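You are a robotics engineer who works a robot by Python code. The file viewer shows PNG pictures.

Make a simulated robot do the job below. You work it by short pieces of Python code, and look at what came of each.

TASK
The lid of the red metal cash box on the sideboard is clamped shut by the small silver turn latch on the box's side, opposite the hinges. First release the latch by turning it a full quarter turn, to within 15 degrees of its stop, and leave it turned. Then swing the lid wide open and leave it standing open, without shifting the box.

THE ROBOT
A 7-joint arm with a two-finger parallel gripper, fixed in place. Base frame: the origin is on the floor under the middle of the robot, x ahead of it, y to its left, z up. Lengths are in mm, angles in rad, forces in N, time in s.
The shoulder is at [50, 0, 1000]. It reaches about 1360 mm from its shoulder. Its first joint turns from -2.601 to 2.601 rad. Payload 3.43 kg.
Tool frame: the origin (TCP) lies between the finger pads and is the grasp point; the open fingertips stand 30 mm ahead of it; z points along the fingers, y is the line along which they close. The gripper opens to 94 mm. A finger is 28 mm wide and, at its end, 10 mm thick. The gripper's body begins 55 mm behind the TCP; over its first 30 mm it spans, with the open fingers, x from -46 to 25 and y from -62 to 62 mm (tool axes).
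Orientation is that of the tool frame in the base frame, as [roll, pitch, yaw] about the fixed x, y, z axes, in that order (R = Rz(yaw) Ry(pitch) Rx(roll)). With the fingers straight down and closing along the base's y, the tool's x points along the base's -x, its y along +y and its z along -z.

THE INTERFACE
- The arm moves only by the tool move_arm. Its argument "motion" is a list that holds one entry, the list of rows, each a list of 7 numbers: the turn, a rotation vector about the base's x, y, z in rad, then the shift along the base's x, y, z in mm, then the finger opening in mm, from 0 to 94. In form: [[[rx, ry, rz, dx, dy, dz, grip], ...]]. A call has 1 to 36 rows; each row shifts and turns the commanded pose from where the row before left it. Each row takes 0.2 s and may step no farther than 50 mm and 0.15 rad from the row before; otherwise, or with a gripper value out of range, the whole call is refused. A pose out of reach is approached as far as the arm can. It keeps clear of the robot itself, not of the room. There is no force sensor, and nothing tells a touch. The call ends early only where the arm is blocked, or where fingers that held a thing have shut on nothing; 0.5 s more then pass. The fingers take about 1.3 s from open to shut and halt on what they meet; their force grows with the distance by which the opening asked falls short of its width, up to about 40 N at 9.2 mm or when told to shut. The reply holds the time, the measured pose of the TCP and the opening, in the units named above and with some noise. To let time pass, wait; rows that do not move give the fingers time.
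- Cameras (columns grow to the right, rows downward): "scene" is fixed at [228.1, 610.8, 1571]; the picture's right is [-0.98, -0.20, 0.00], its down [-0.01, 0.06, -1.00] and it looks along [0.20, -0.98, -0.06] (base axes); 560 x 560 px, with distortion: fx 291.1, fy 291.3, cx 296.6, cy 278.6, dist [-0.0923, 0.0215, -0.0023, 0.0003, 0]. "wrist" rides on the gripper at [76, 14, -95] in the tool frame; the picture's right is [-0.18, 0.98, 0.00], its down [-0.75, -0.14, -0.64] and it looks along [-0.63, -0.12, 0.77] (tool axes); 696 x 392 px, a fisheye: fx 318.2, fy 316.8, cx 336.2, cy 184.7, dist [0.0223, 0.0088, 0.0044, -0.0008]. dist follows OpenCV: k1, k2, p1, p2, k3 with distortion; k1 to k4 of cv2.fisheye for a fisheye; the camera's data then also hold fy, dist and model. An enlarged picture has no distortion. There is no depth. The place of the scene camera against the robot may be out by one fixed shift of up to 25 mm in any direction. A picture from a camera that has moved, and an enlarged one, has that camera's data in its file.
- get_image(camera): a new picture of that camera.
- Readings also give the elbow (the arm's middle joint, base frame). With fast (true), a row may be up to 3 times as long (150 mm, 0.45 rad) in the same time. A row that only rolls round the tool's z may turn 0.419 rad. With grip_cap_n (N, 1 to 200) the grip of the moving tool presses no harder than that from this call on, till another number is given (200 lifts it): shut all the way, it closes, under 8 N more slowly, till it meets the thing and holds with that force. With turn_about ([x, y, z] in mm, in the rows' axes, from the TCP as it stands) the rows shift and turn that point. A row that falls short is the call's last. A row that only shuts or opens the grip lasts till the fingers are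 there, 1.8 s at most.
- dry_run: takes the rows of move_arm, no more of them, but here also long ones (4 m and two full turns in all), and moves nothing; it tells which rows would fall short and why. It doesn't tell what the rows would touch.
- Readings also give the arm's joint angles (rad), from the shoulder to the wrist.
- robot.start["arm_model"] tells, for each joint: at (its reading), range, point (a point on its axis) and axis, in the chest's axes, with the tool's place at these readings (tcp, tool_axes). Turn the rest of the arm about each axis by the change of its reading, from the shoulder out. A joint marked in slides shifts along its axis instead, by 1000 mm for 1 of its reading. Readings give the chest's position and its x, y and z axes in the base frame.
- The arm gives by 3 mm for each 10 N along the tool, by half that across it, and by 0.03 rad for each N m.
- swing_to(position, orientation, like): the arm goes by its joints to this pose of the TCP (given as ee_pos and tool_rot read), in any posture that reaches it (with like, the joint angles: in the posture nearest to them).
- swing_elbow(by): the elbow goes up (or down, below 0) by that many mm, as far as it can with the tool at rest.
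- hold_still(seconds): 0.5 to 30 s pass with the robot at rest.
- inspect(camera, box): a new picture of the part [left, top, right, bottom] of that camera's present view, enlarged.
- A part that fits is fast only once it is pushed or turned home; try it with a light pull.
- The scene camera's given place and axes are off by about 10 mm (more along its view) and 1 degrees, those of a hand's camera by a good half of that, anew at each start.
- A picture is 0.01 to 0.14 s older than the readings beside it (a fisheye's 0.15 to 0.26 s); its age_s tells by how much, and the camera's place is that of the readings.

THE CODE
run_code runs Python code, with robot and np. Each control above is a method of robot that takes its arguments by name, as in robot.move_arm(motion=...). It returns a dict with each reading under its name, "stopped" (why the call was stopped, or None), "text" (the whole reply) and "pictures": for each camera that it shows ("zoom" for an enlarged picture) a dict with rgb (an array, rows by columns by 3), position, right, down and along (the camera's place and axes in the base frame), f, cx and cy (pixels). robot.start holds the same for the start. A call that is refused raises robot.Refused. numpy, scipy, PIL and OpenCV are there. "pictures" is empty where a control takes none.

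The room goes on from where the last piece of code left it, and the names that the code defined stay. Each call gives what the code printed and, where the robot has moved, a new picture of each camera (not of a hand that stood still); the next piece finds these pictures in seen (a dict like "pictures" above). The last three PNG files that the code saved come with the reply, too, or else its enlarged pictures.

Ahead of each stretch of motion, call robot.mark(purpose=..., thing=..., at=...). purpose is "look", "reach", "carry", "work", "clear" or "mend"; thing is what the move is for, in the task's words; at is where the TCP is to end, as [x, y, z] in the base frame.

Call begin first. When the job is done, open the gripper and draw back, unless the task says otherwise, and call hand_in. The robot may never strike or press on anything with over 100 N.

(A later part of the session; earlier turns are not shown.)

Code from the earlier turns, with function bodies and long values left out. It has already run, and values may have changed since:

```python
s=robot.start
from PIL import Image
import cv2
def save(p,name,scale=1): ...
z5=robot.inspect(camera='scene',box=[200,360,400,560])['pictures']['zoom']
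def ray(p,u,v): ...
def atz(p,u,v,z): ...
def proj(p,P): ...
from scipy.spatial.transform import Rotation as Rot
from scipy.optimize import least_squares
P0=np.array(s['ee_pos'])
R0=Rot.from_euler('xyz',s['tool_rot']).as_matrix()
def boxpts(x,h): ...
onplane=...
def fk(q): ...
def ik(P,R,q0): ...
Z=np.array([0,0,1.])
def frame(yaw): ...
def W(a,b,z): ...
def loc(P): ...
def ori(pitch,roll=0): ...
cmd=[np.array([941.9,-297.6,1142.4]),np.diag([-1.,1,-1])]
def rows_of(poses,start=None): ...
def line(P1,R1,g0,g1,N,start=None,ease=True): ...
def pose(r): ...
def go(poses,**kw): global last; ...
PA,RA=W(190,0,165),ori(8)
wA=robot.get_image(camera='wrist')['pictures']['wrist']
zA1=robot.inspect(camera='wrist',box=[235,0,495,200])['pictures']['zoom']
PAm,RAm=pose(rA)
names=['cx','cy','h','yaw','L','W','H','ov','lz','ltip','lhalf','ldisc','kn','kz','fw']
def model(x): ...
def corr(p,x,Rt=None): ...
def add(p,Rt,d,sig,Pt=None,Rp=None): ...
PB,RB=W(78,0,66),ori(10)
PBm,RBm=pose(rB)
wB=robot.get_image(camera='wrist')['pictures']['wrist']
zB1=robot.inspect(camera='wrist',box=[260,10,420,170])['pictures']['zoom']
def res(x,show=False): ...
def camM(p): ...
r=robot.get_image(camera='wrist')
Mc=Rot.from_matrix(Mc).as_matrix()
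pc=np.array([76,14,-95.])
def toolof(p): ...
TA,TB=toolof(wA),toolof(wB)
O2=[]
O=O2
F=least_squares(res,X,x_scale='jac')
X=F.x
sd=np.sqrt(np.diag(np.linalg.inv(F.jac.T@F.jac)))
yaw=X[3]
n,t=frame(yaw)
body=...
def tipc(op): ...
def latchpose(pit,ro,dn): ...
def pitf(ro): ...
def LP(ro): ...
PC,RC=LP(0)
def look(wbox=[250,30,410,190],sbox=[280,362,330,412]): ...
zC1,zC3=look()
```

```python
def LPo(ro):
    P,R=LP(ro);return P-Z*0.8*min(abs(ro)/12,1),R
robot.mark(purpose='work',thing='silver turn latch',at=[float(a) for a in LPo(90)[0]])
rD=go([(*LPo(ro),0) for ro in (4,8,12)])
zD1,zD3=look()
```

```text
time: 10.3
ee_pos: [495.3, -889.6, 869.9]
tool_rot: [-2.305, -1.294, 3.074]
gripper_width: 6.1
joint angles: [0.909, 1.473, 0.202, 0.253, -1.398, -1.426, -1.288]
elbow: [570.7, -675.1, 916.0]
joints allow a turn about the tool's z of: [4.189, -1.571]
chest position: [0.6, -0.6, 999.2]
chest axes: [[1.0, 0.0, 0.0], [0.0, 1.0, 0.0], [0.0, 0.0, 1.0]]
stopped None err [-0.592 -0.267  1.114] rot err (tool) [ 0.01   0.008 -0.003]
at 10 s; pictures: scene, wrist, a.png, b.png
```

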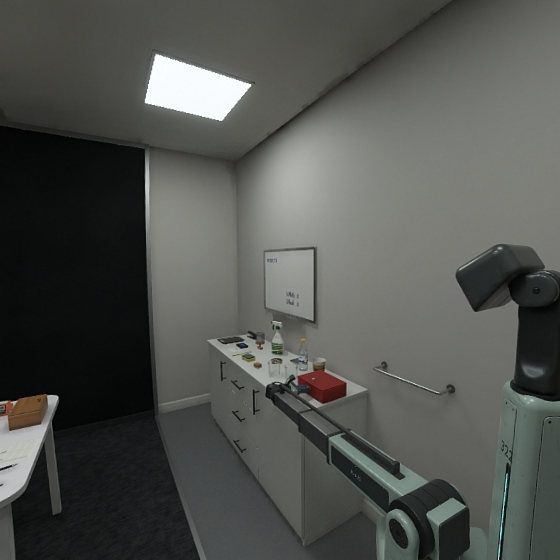

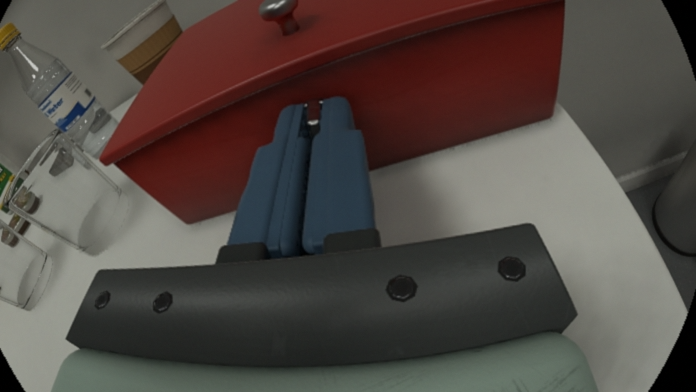

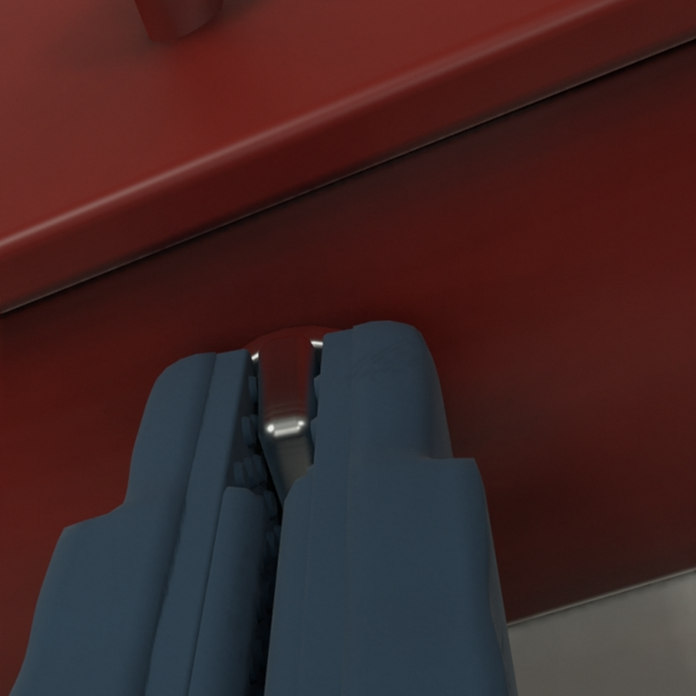

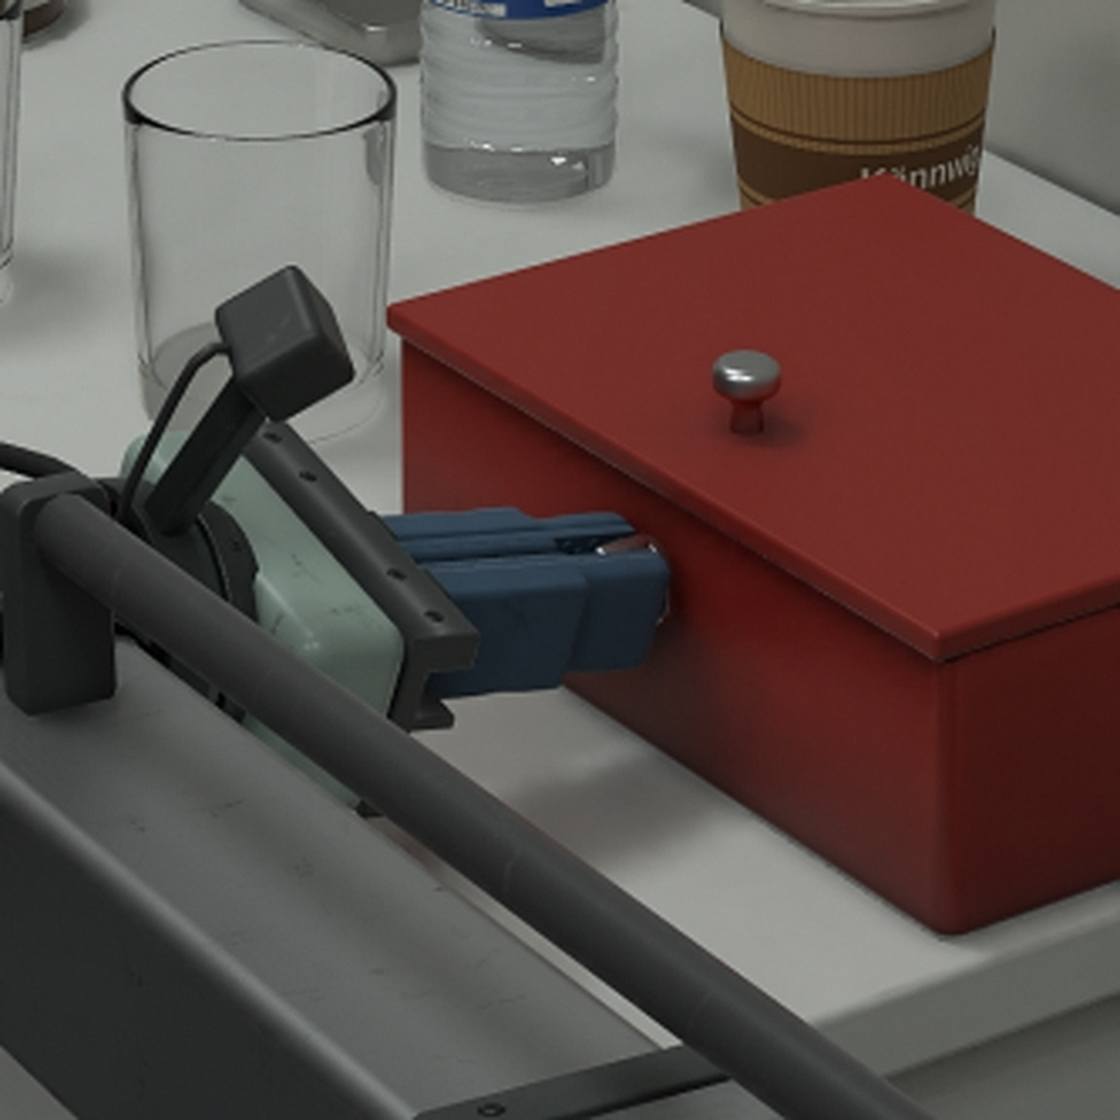

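```python
pth=[(*LPo(ro),0) for ro in (17,23,30,37,44,51,58,65,71,77,82,87,90)]
d=robot.dry_run(motion=[rows_of(pth)])['text'];print(d)
if 'every row' in d:
    rE=go(pth)
    zE1,zE3=look()
```

```text
every row is in reach
time: 13.3
ee_pos: [495.6, -889.4, 873.5]
tool_rot: [-1.846, 0.003, 2.354]
gripper_width: 9.5
joint angles: [0.913, 1.494, 0.204, 0.251, -1.302, -1.428, 0.04]
elbow: [571.2, -675.7, 933.7]
joints allow a turn about the tool's z of: [2.967, -2.967]
chest position: [0.5, -0.5, 999.2]
chest axes: [[1.0, 0.0, 0.0001], [0.0, 1.0, -0.0001], [-0.0001, 0.0001, 1.0]]
stopped None err [-0.431 -0.204  2.422] rot err (tool) [ 0.013 -0.004  0.002]
at 13 s; pictures: scene, wrist, a.png, b.png
```

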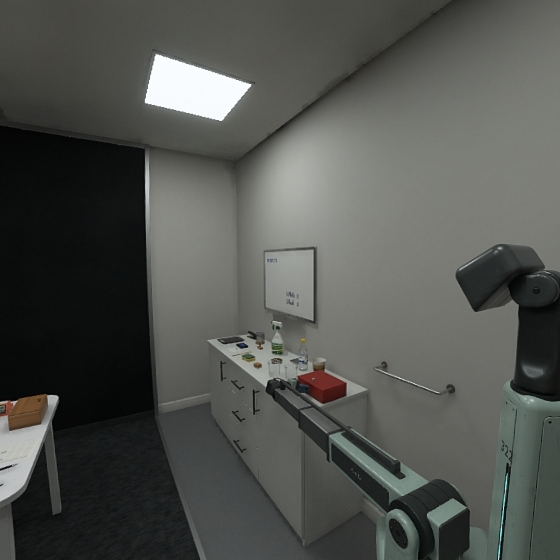

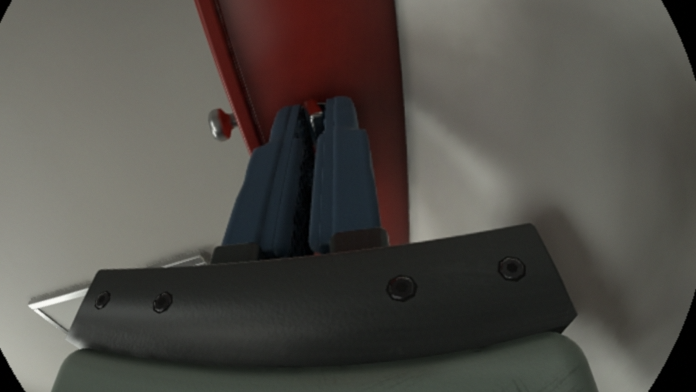

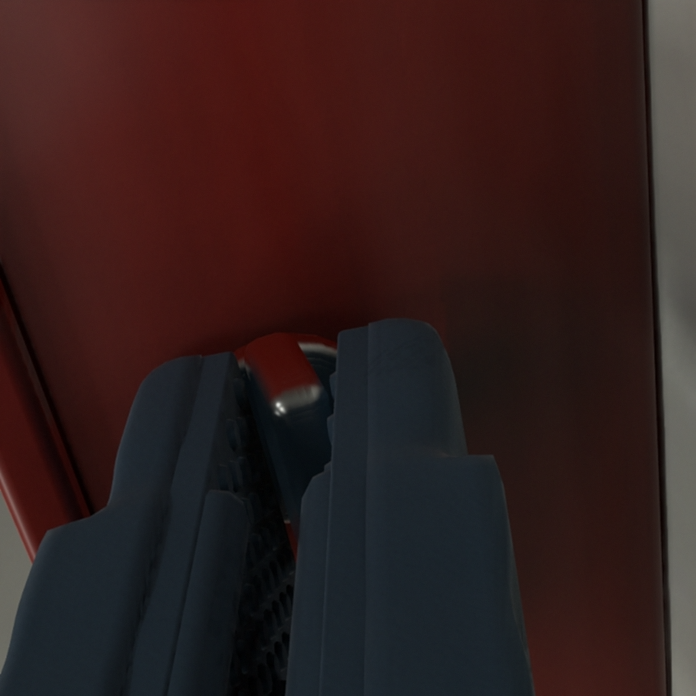

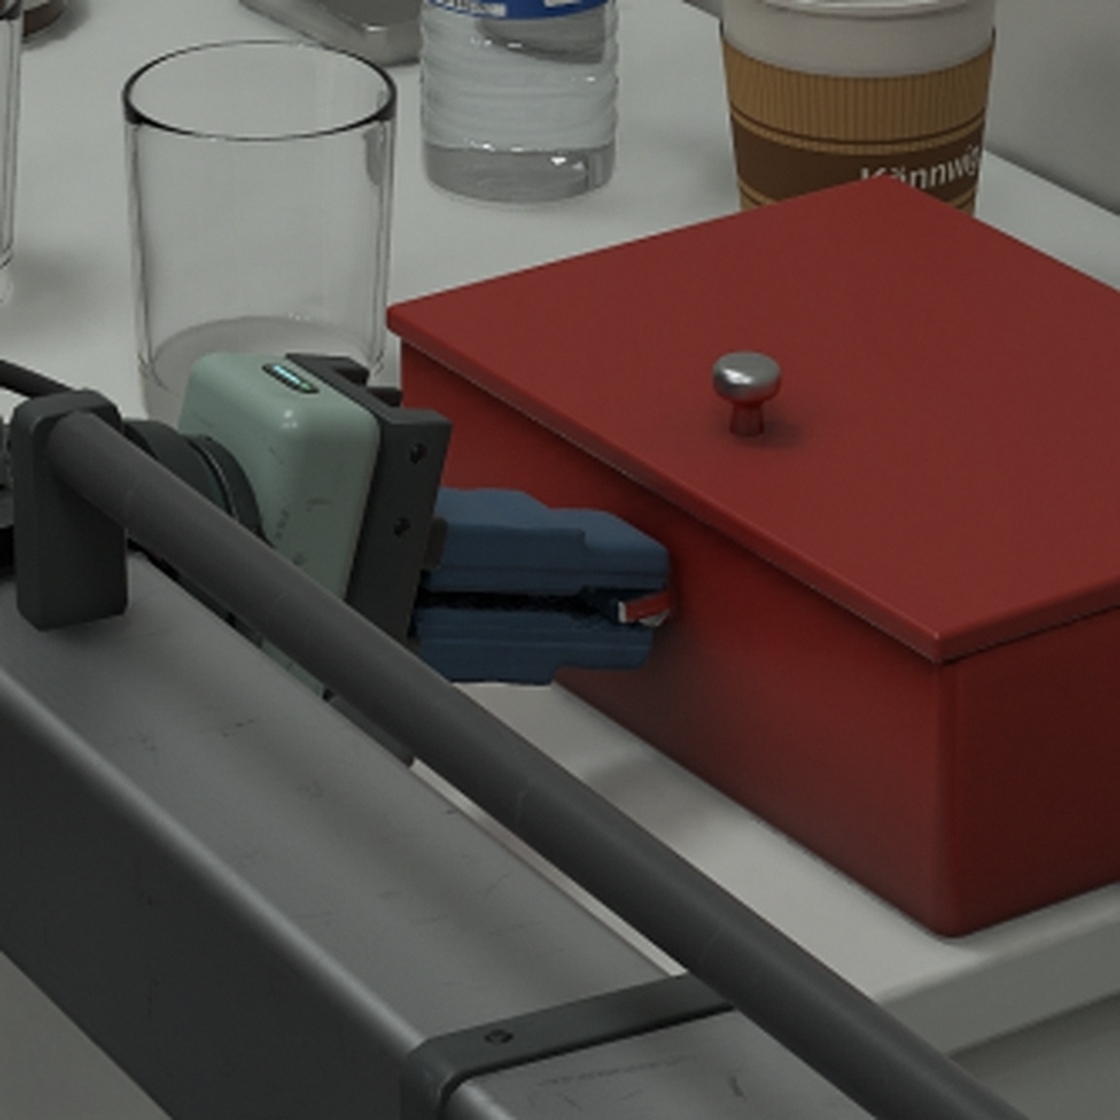

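```python
TE=toolof(zE1);cz=corr(zE1,X,TE[1]);cs=corr(zE3,X)
print('wrist near end',loc(onplane(cz,299,403,W(18.5,0,0),n)),'top edge near',loc(onplane(cz,274,408,W(18.5,0,0),n)))
print('scene near end',loc(onplane(cs,622/2,611/2,W(18.5,0,0),n)),loc(onplane(cs,622/2,611/2,W(0,13,0),t)))
zE4=robot.inspect(camera='wrist',box=[275,85,355,165])['pictures']['zoom']
im=cv2.resize(zE4['rgb'].astype(np.uint8),None,fx=2,fy=2,interpolation=cv2.INTER_CUBIC);im=np.clip(255*(im/255.)**0.55,0,255).astype(np.uint8)
cz=corr(zE4,X,TE[1])
for ang,col in((90,(0,255,0)),(75,(255,255,0))):
    a=np.radians(ang);e=t*np.sin(a)+Z*np.cos(a);f=np.cross(e,n)
    pts=[W(18.8,0,X[8])+e*i*13.1+f*j*2.9 for i,j in((1,1),(1,-1),(-1,-1),(-1,1))]
    cv2.polylines(im,[np.array([proj(cz,p)*2 for p in pts]).astype(np.int32)],True,col,1)
Image.fromarray(im).save('a.png')
```

```text
wrist near end [18.5   11.851 45.56 ] top edge near [18.5   12.174 48.129]
scene near end [18.5   12.693 45.66 ] [18.715 13.    45.83 ]
at 13 s; pictures: a.png
```

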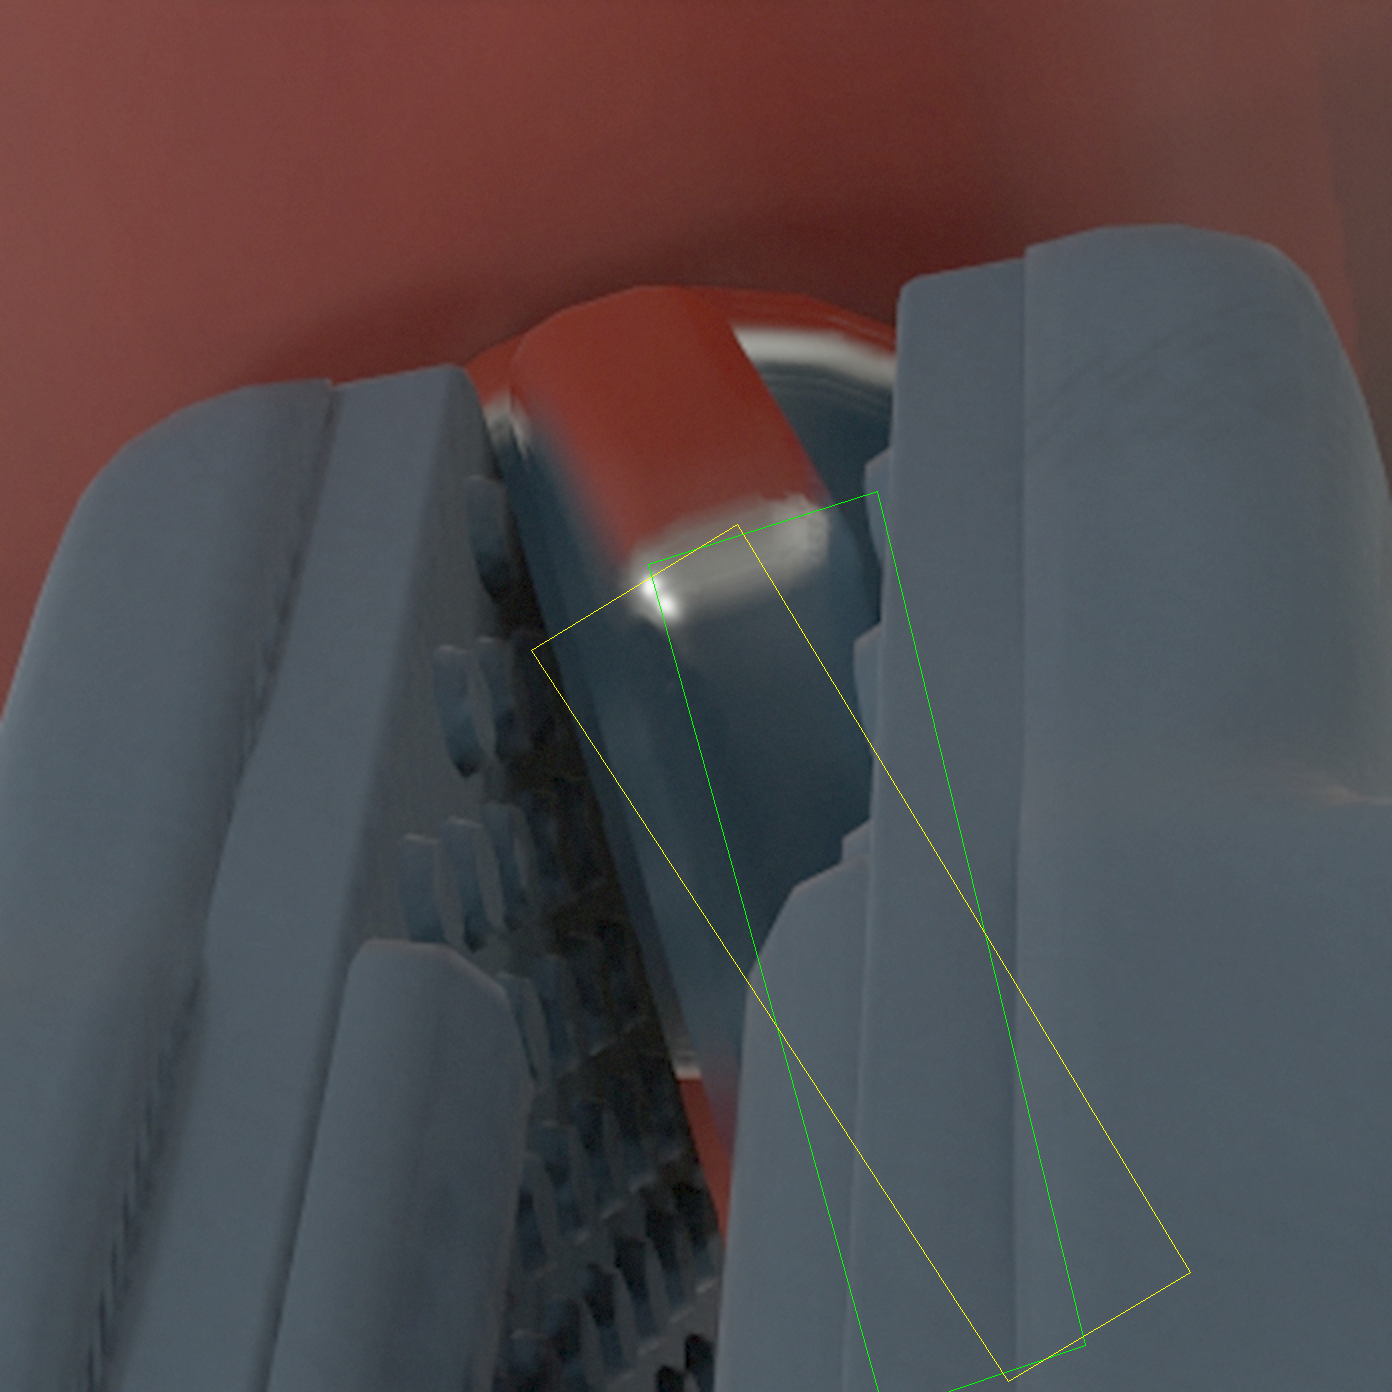

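```python
kn,kz=X[12],X[13];hinge=np.array([-170.,72.]);kt=np.array([6,0,20.])
def knob_at(a,hg=None):
    hg=hinge if hg is None else hg
    a=np.radians(a);v=np.array([kn,kz])-hg;return hg+np.array([[np.cos(a),-np.sin(a)],[np.sin(a),np.cos(a)]])@v
def KP(a,pit=None):
    if pit is None:pit=20+a*0.75
    R=ori(pit,180);k=knob_at(a);return W(k[0],0,k[1])-R@kt,R
PK,RK=KP(0);PP=PK-RK[:,2]*32
print(loc(cmd[0]),loc(PP),loc(PK))
way=[(38.2,52,16.5,90,22),(47,54,16.5,90,24),(58,60,17,90,27),(64,72,17.5,96,30),(64,87,18,110,33),(60,101,18.5,128,36),(53,112,19,146,38),(44,118,19.5,162,40),(34,120,20,174,40),(24,117.5,20,180,40)]
pth=[(W(a,0,z_),ori(p_,r_),g_) for a,z_,p_,r_,g_ in way]+[(PP,RK,40)]
cam=np.array([85,16,-106.]);bod=body[:12]
for P,R,g_ in pth+[(PK,RK,40)]:
    tp=np.array([loc(P+R@b) for b in tipc(g_)])
    print('body',min(loc(P+R@b)[2] for b in bod).round(1),'cam',(loc(P+R@cam)-[0,0,23]).round(0),'tip n',tp[:,0].min().round(1),'tip z',tp[:,2].min().round(1))
sw=[(*KP(a),0) for a in range(0,106,7)]
q=np.array(rE['joint angles'])
for a in(0,30,60,90,100,105):
    P,R=KP(a);q=ik(P,R,q);print(a,q,'wrist',loc(P-200*R[:,2]),'body n',min(loc(P+R@b)[0] for b in bod))
print(robot.dry_run(motion=[rows_of(pth+sw)])['text'])
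sc=corr(s['pictures']['scene'],X)
for nm,uv in dict(board_br=(316,322),board_tr=(316,247),bar=(383,366)).items():print(nm,loc(onplane(sc,*uv,W(-325,0,0),n)))
```

```text
[38.16  -0.    50.984] [ 16.058  -0.    114.474] [-14.012   0.    103.53 ]
body 8.2 cam [144.  85.  44.] tip n 3.5 tip z 23.3
body 10.2 cam [153.  85.  46.] tip n 12.0 tip z 24.4
body 16.8 cam [164.  85.  53.] tip n 22.4 tip z 28.8
body 27.2 cam [173.  83.  57.] tip n 27.5 tip z 37.9
body 40.5 cam [178.  74.  55.] tip n 26.3 tip z 49.5
body 57.5 cam [181.  57.  50.] tip n 21.8 tip z 62.4
body 77.5 cam [179.  34.  48.] tip n 15.6 tip z 75.9
body 95.9 cam [173.  11.  50.] tip n 8.2 tip z 86.7
body 109.4 cam [163.  -7.  52.] tip n -0.0 tip z 93.7
body 112.8 cam [153. -16.  51.] tip n -9.0 tip z 94.1
body 109.8 cam [145. -16.  48.] tip n -16.9 tip z 91.1
body 98.8 cam [115. -16.  37.] tip n -47.0 tip z 80.1
0 [ 0.971  1.563  0.231  0.231 -1.218 -1.399  1.516] wrist [173.926  -0.    171.934] body n 21.938077793985535
30 [ 1.046  1.704  0.243  0.243 -0.799 -1.476  1.299] wrist [ 99.213  -0.    311.175] body n -38.7697031308699
60 [ 1.169  1.788  0.271  0.271 -0.404 -1.613  1.14 ] wrist [-29.337   0.    404.04 ] body n -132.30726644677657
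90 [ 1.303  1.798  0.307  0.307 -0.039 -1.777  1.05 ] wrist [-185.449    0.     431.299] body n -237.73013490847703
100 [ 1.344  1.787  0.319  0.319  0.077 -1.833  1.036] wrist [-238.093   -0.     424.462] body n -273.8949751695466
105 [ 1.364  1.779  0.325  0.325  0.134 -1.86   1.031] wrist [-263.839    0.     418.097] body n -291.8092486767622
every row is in reach
board_br [-325.    -374.025  318.092]
board_tr [-325.    -369.412  850.468]
bar [-325.     240.012  174.472]
at 13 s; pictures: scene, wrist
```

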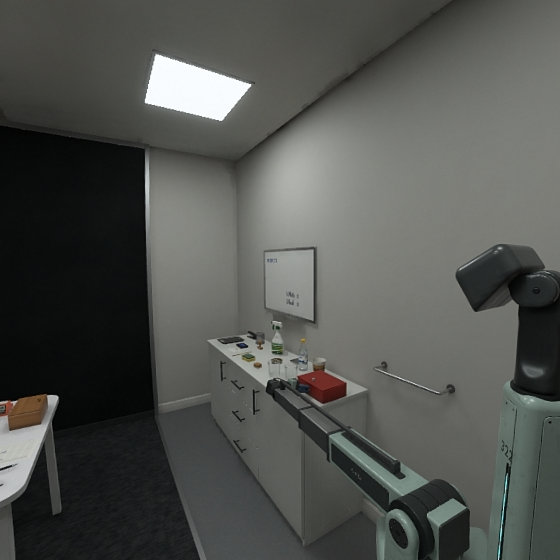

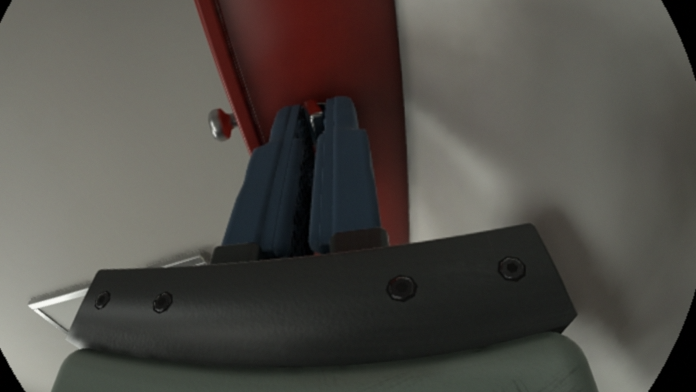

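```python
from scipy.interpolate import PchipInterpolator
lp=loc(PP)
way=np.array([(38.16,50.98,16.5,90,17),(46,53,16.5,90,20),(57,59,17,90,24),(63,71,17.5,96,28),(64,87,18,110,32),(60,102,18.5,128,36),(53,113,19,146,40),(43,119,19.5,162,40),(30,119,20,175,40),(lp[0],lp[2],20,180,40)])
tt=[0,1,2,3,4.9,7.2,9.5,11.6,13.5,15]
f=PchipInterpolator(tt,way)
pth=[(cmd[0].copy(),cmd[1].copy(),17)]+[(W(a,0,z_),ori(p_,r_),g_) for a,z_,p_,r_,g_ in f(np.arange(1,16))]
rw=np.array(rows_of(pth));mx=np.linalg.norm(rw[:,:3],axis=1).max();print(mx);assert mx<0.15
robot.mark(purpose='clear',thing='silver turn latch',at=[float(a) for a in pth[0][0]])
go(pth[:1])
robot.mark(purpose='reach',thing='lid of the red metal cash box',at=[float(a) for a in PK])
rF=go(pth[1:])
zF1,zF3=look([220,0,440,220],[280,352,336,408]);save(zF1,'a.png',2)
```

```text
0.13784273469558658
time: 13.8
ee_pos: [494.7, -887.5, 870.5]
tool_rot: [-1.854, 0.001, 2.354]
gripper_width: 17.0
joint angles: [0.915, 1.494, 0.204, 0.251, -1.293, -1.428, 0.038]
elbow: [567.6, -674.3, 935.0]
joints allow a turn about the tool's z of: [2.967, -2.967]
chest position: [0.6, -0.6, 999.2]
chest axes: [[1.0, 0.0, 0.0], [0.0, 1.0, 0.0], [0.0, 0.0, 1.0]]
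stopped None err [-1.331  1.696 -0.578] rot err (tool) [ 0.005 -0.004  0.   ]
time: 17.3
ee_pos: [479.9, -904.7, 933.5]
tool_rot: [-3.14, 1.223, 0.781]
gripper_width: 39.3
joint angles: [0.941, 1.574, 0.206, 0.25, -1.218, -1.429, 1.517]
elbow: [552.6, -690.5, 1000.5]
joints allow a turn about the tool's z of: [1.396, -4.538]
chest position: [0.6, -0.6, 999.2]
chest axes: [[1.0, 0.0, 0.0], [0.0, 1.0, 0.0], [0.0, 0.0, 1.0]]
stopped None err [-0.415  0.037 -1.068] rot err (tool) [ 0.    -0.001 -0.   ]
at 17 s; pictures: scene, wrist, b.png, a.png
```

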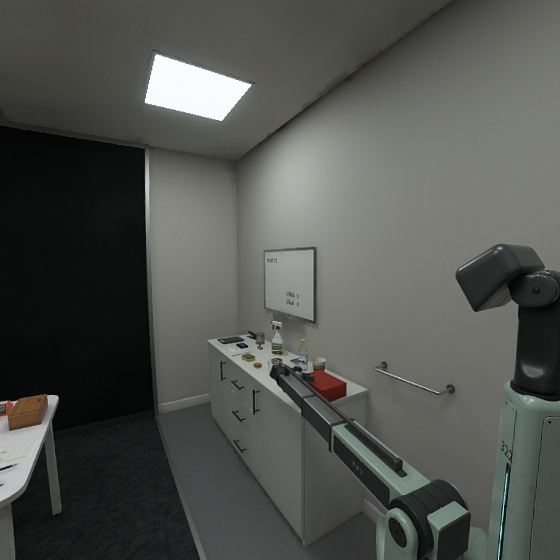

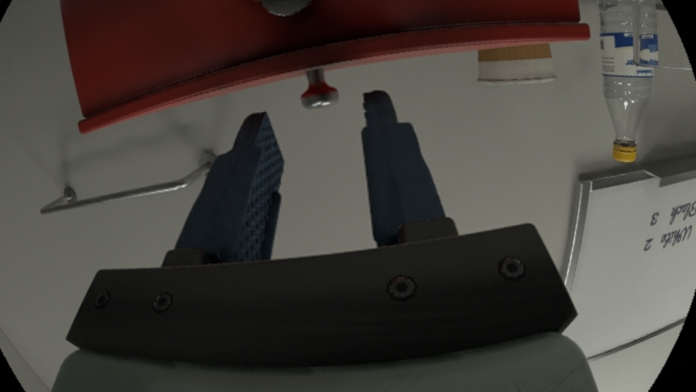

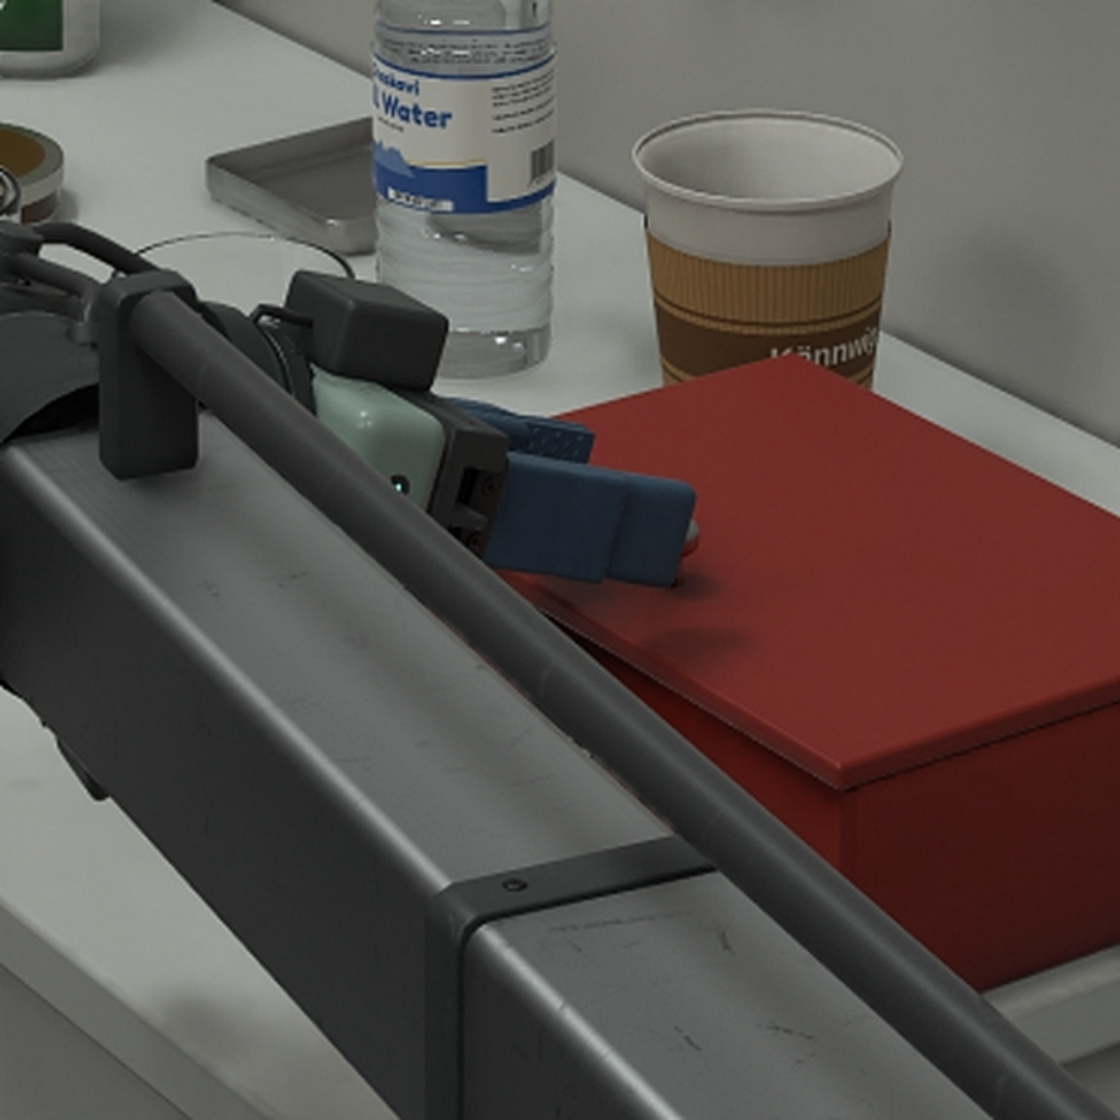

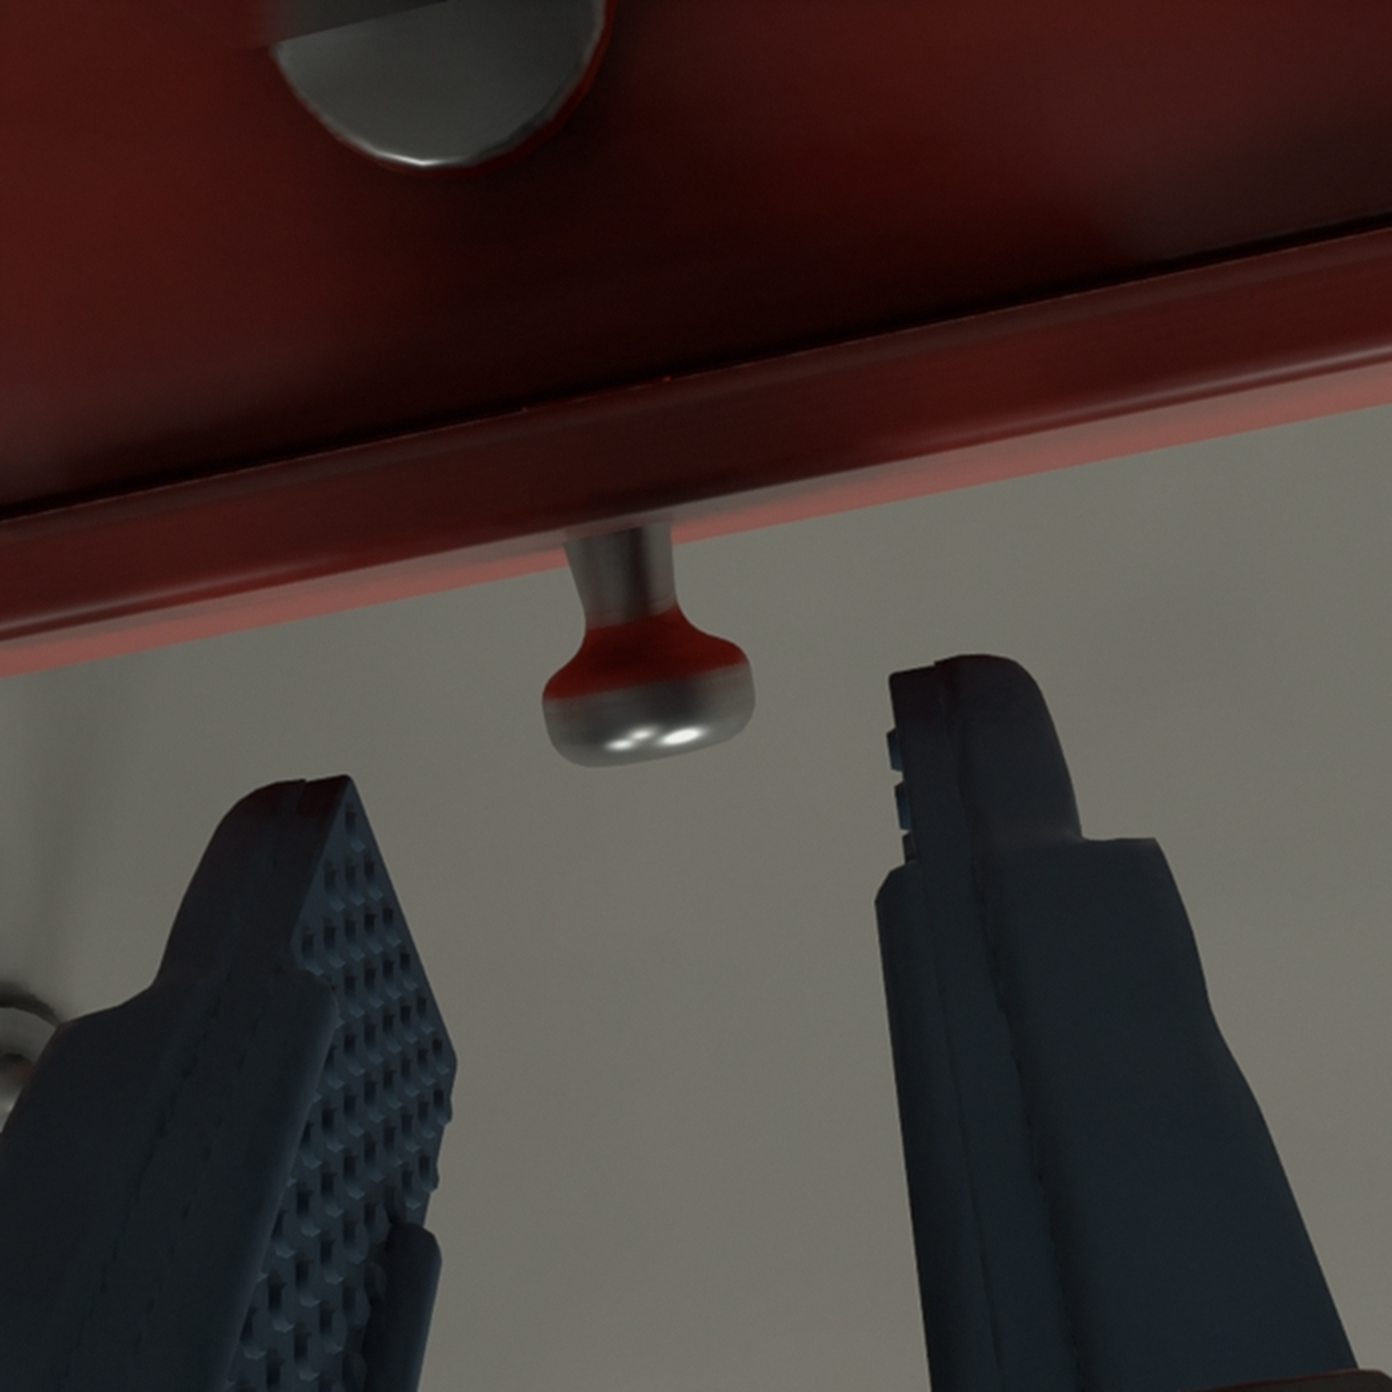

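```python
TF=toolof(zF1);cz=corr(zF1,X,TF[1]);print('tcp',loc(TF[0]))
for nm,uv in dict(head=(648,700),left=(542,705),right=(753,680),top=(655,760),base=(618,530)).items():print(nm,loc(onplane(cz,uv[0]/2,uv[1]/2,W(kn,0,0),n)))
a=loc(onplane(cz,275/2,42/2,W(2.5,0,0),n));b=loc(onplane(cz,447/2,0,W(2.5,0,0),n));print('wing edge',a,b,np.degrees(np.arctan2(a[2]-b[2],a[1]-b[1])))
a=loc(onplane(cz,0,520/2,W(2,0,0),n));b=loc(onplane(cz,1390/2,228/2,W(2,0,0),n));print('lid lower edge',a,b,np.degrees(np.arctan2(a[2]-b[2],a[1]-b[1])))
print('lid top',loc(onplane(cz,700/2,512/2,W(1,0,0),n)))
def tri(rs):
    A_=sum(np.eye(3)-np.outer(d,d) for o,d in rs);b_=sum((np.eye(3)-np.outer(d,d))@o for o,d in rs);P=np.linalg.solve(A_,b_)
    return P,[np.linalg.norm(np.cross(P-o,d)) for o,d in rs]
wF=seen['wrist'];cw=corr(wF,X,TF[1])
P,e=tri([ray(cw,207,158),ray(corr(z5,X),981/2,29/2)]);print('bar mount',loc(P),e)
P,e=tri([ray(cw,69,194),ray(sc,451,389)]);print('bar mount2',loc(P),e)
P,e=tri([ray(cw,517,82),ray(corr(zF3,X),768/2,158/2)]);print('cup rim centre',loc(P),e)
```

```text
tcp [ 15.951  -0.029 113.42 ]
head [-30.754  -0.052  90.182]
left [-30.754   9.452  88.883]
right [-30.754  -9.618  90.187]
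top [-30.754   0.395  95.441]
base [-30.754  -0.393  75.778]
wing edge [ 2.5   10.802 44.185] [ 2.5   -0.486 44.193] -0.04119687714820902
lid lower edge [ 2.    38.12  67.642] [  2.    -56.541  67.954] -0.1886960461465825
lid top [  1.    -10.146  76.235]
bar mount [-336.237  239.475  173.037] [np.float64(4.355315308863644), np.float64(4.35531530886391)]
bar mount2 [-335.519  623.499  175.245] [np.float64(0.7814585675376385), np.float64(0.7814585675381529)]
cup rim centre [-212.442 -195.774  113.378] [np.float64(3.4955677384947967), np.float64(3.4955677384948225)]
at 17 s; pictures: none, as the robot has not moved
```

```python
rG=go(line(PK,RK,40,28,4)+[(PK,RK,0)],grip_cap_n=10)
zG1,zG3=look([240,20,400,180],[290,345,352,407]);print(loc(toolof(zG1)[0]),loc(PK))
```

```text
time: 19.5
ee_pos: [458.4, -926.5, 922.8]
tool_rot: [3.14, 1.223, 0.778]
gripper_width: 17.8
joint angles: [0.972, 1.562, 0.208, 0.253, -1.218, -1.398, 1.517]
elbow: [535.2, -708.8, 993.2]
joints allow a turn about the tool's z of: [1.396, -4.538]
chest position: [0.6, -0.6, 999.2]
chest axes: [[1.0, 0.0, 0.0], [0.0, 1.0, 0.0], [0.0, 0.0, 1.0]]
stopped None err [-0.534 -0.619 -0.824] rot err (tool) [ 0.    -0.001  0.001]
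[-13.352  -0.687 102.326] [-14.012   0.    103.53 ]
at 20 s; pictures: scene, wrist, a.png, b.png
```

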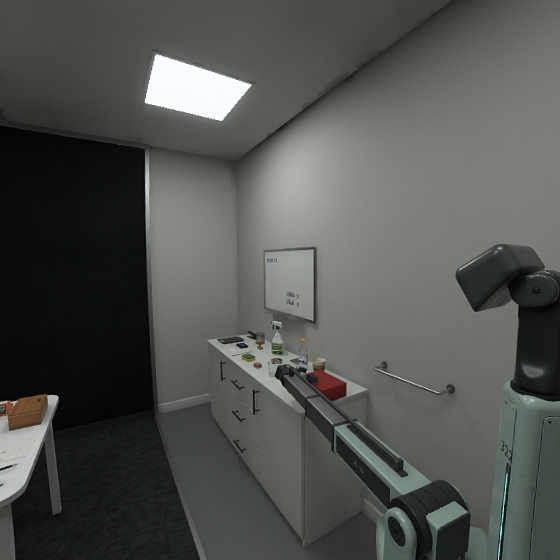

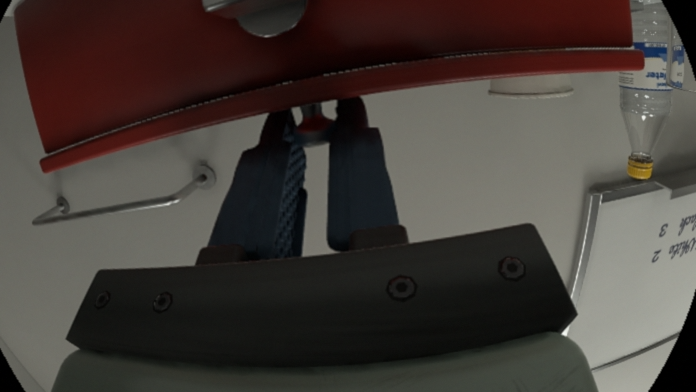

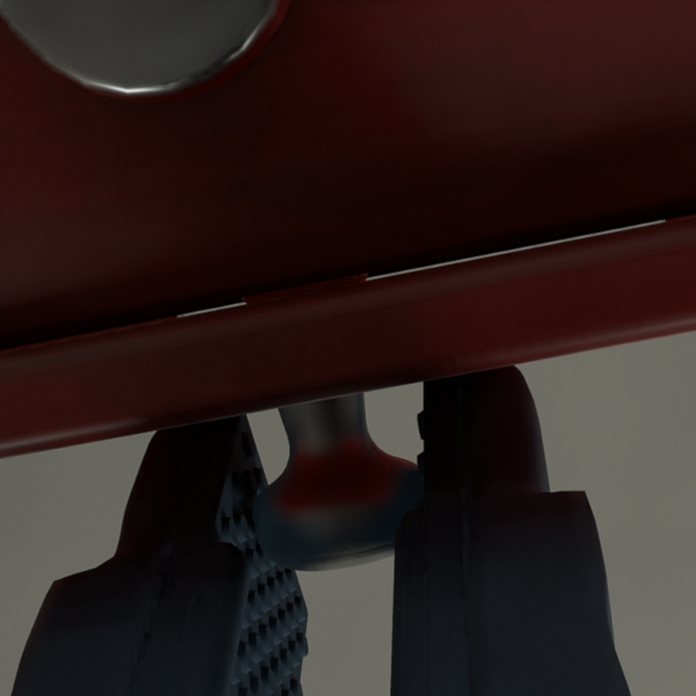

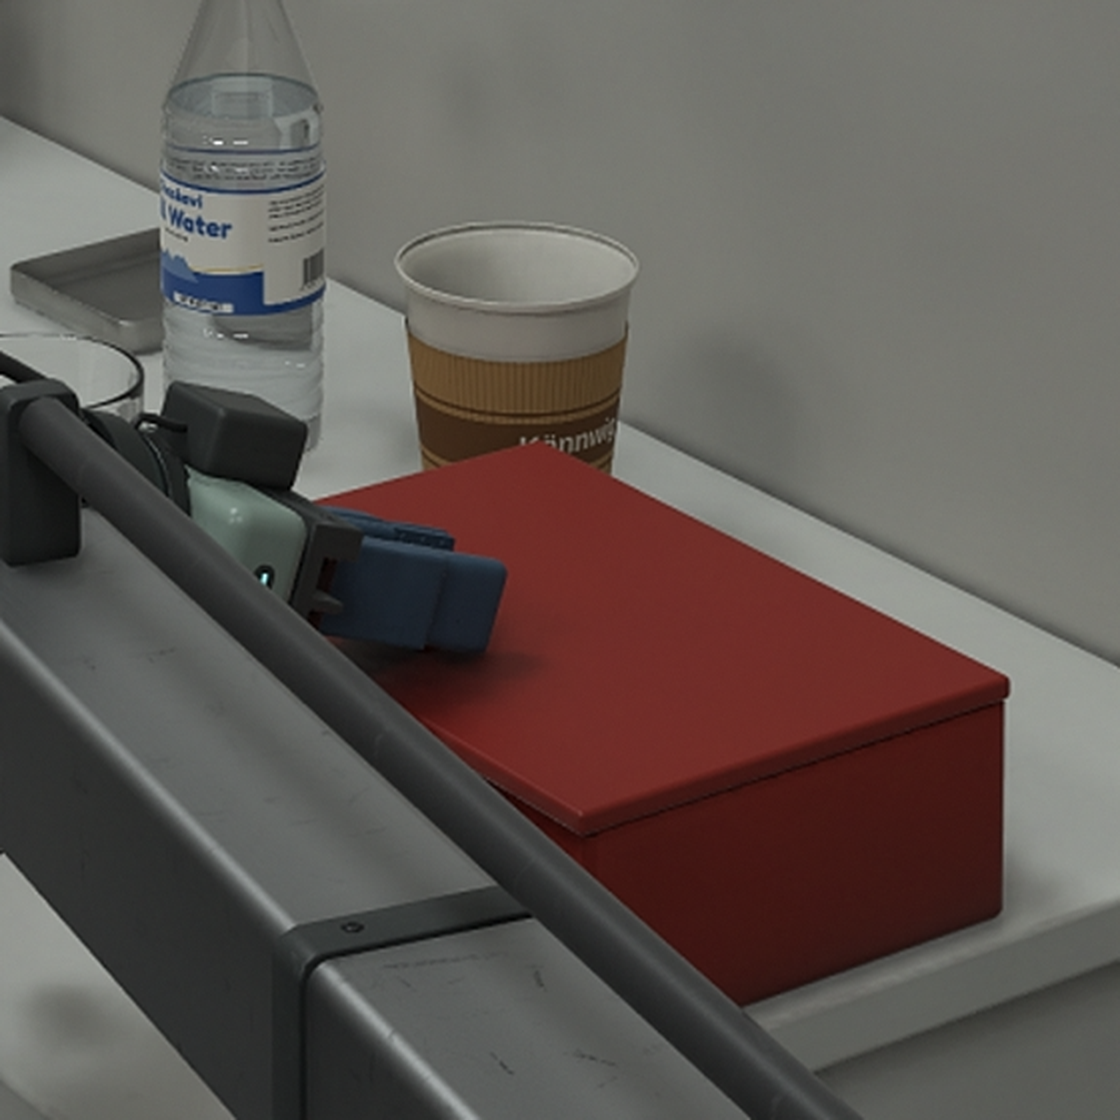

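```python
hinge=np.array([-171.,69.5])
robot.mark(purpose='work',thing='lid of the red metal cash box',at=[float(a) for a in KP(103)[0]])
rH=go([(*KP(a),0) for a in (2,5,9,14,19,24,28)])
zH1,zH3=look([240,20,400,180],[290,345,352,407]);print(loc(toolof(zH1)[0]),loc(cmd[0]))
```

```text
time: 21.4
ee_pos: [435.6, -947.0, 993.1]
tool_rot: [3.141, 0.855, 0.779]
gripper_width: 17.8
joint angles: [1.042, 1.696, 0.22, 0.264, -0.826, -1.466, 1.311]
elbow: [493.5, -758.5, 1110.8]
joints allow a turn about the tool's z of: [1.571, -4.189]
chest position: [0.7, -0.7, 999.2]
chest axes: [[1.0, 0.0, -0.0001], [0.0, 1.0, 0.0001], [0.0001, -0.0001, 1.0]]
stopped None err [-0.497  1.465  0.987] rot err (tool) [0.    0.    0.001]
[-45.961  -0.666 172.559] [-46.13   0.   172.02]
at 21 s; pictures: scene, wrist, a.png, b.png
```

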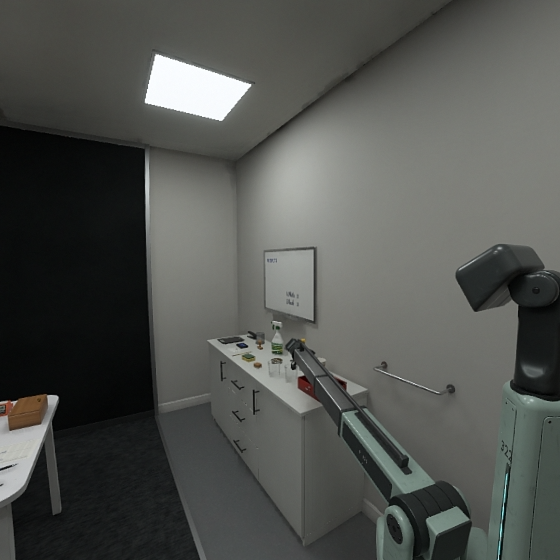

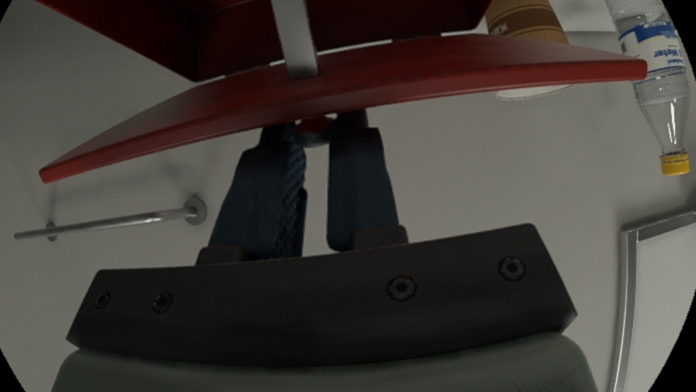

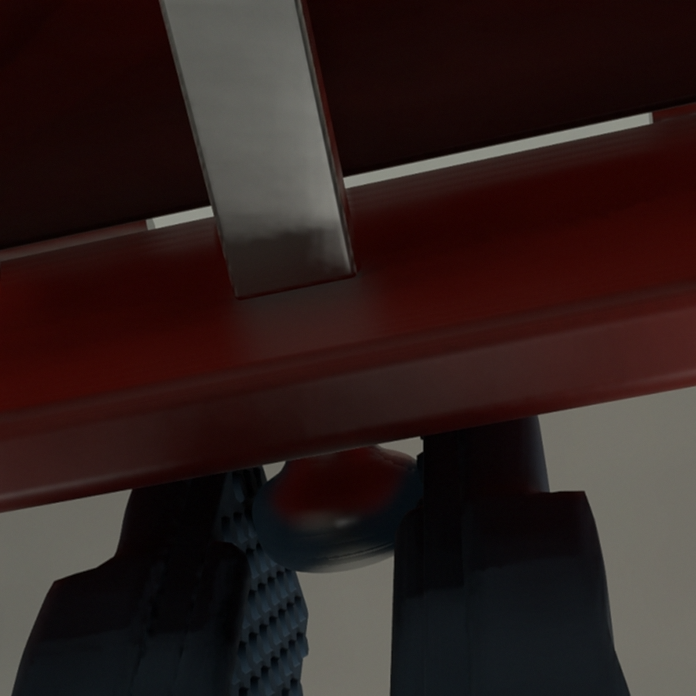

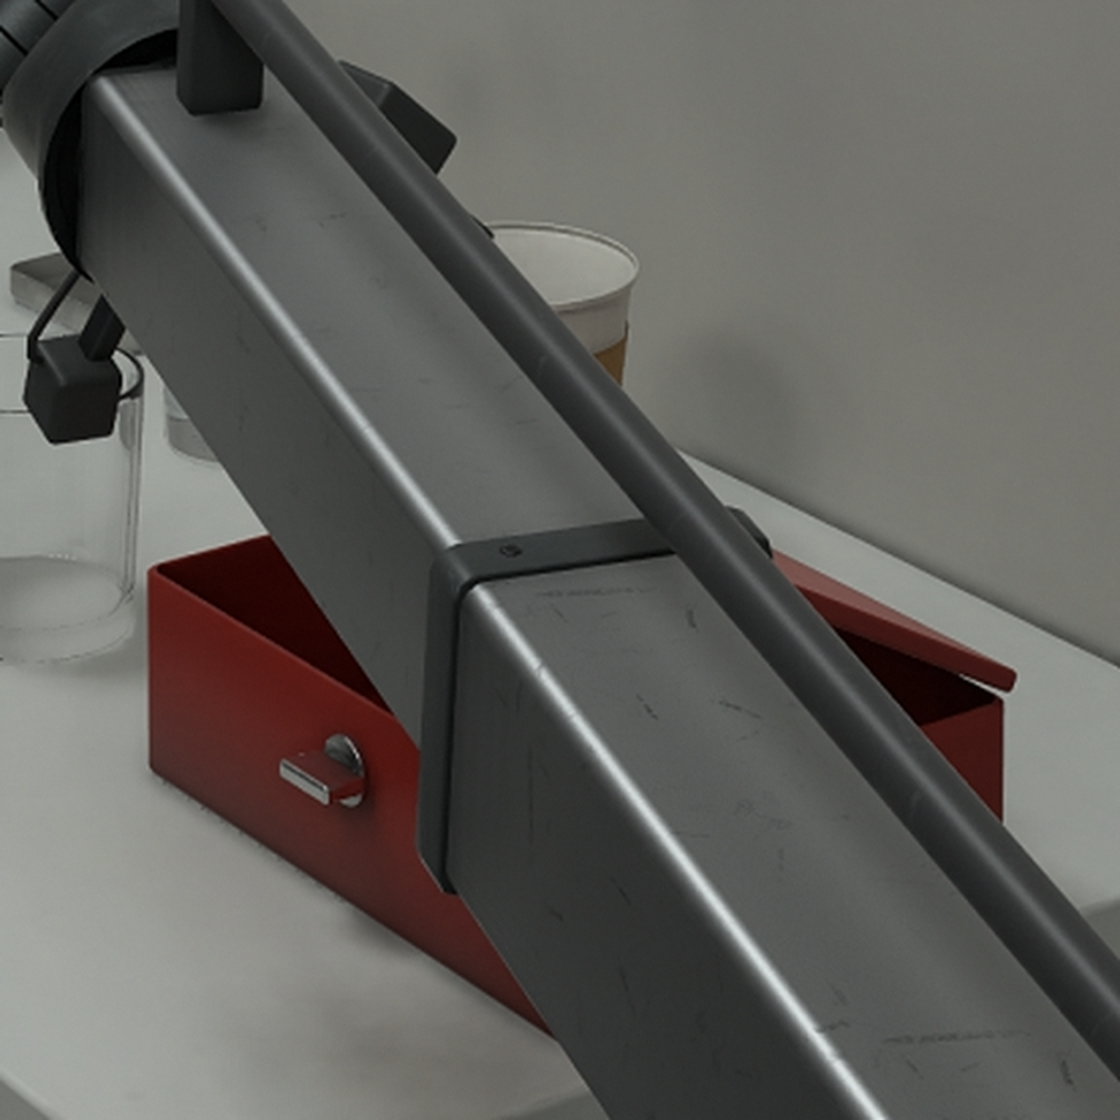

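```python
def crop(z,b,k=14):
    im=z['rgb'][b[1]:b[3],b[0]:b[2]].astype(np.uint8);im=cv2.resize(im,None,fx=k,fy=k,interpolation=cv2.INTER_CUBIC);return np.clip(255*(im/255.)**0.7,0,255).astype(np.uint8)
b=[475,320,520,365];k=14
def rot2(p,a,hg):
    a=np.radians(a);return hg+np.array([[np.cos(a),-np.sin(a)],[np.sin(a),np.cos(a)]])@(np.array(p)-hg)
ims=[]
for z,a in((zG3,0),(zH3,28.3)):
    im=crop(z,b,k);cs=corr(z,X)
    for hg,col in((np.array([-171,69.5]),(0,255,0)),(np.array([-174,70.5]),(0,255,255))):
        pts=[rot2(p,a,hg) for p in((-140,76.3),(-170.1,76.3),(-170.1,69.2),(-140,69.2))]
        uv=np.array([(proj(cs,W(p[0],121,p[1]))-b[:2]+0.5)*k for p in pts]);cv2.polylines(im,[uv.astype(np.int32)],False,col,1)
    ims.append(im)
Image.fromarray(np.hstack(ims)).save('a.png')
zH4=robot.inspect(camera='wrist',box=[180,20,290,130])['pictures']['zoom']
Image.fromarray(np.clip(255*(zH4['rgb']/255.)**0.5,0,255).astype(np.uint8)).save('b.png')
```

```text
at 21 s; pictures: a.png, b.png
```

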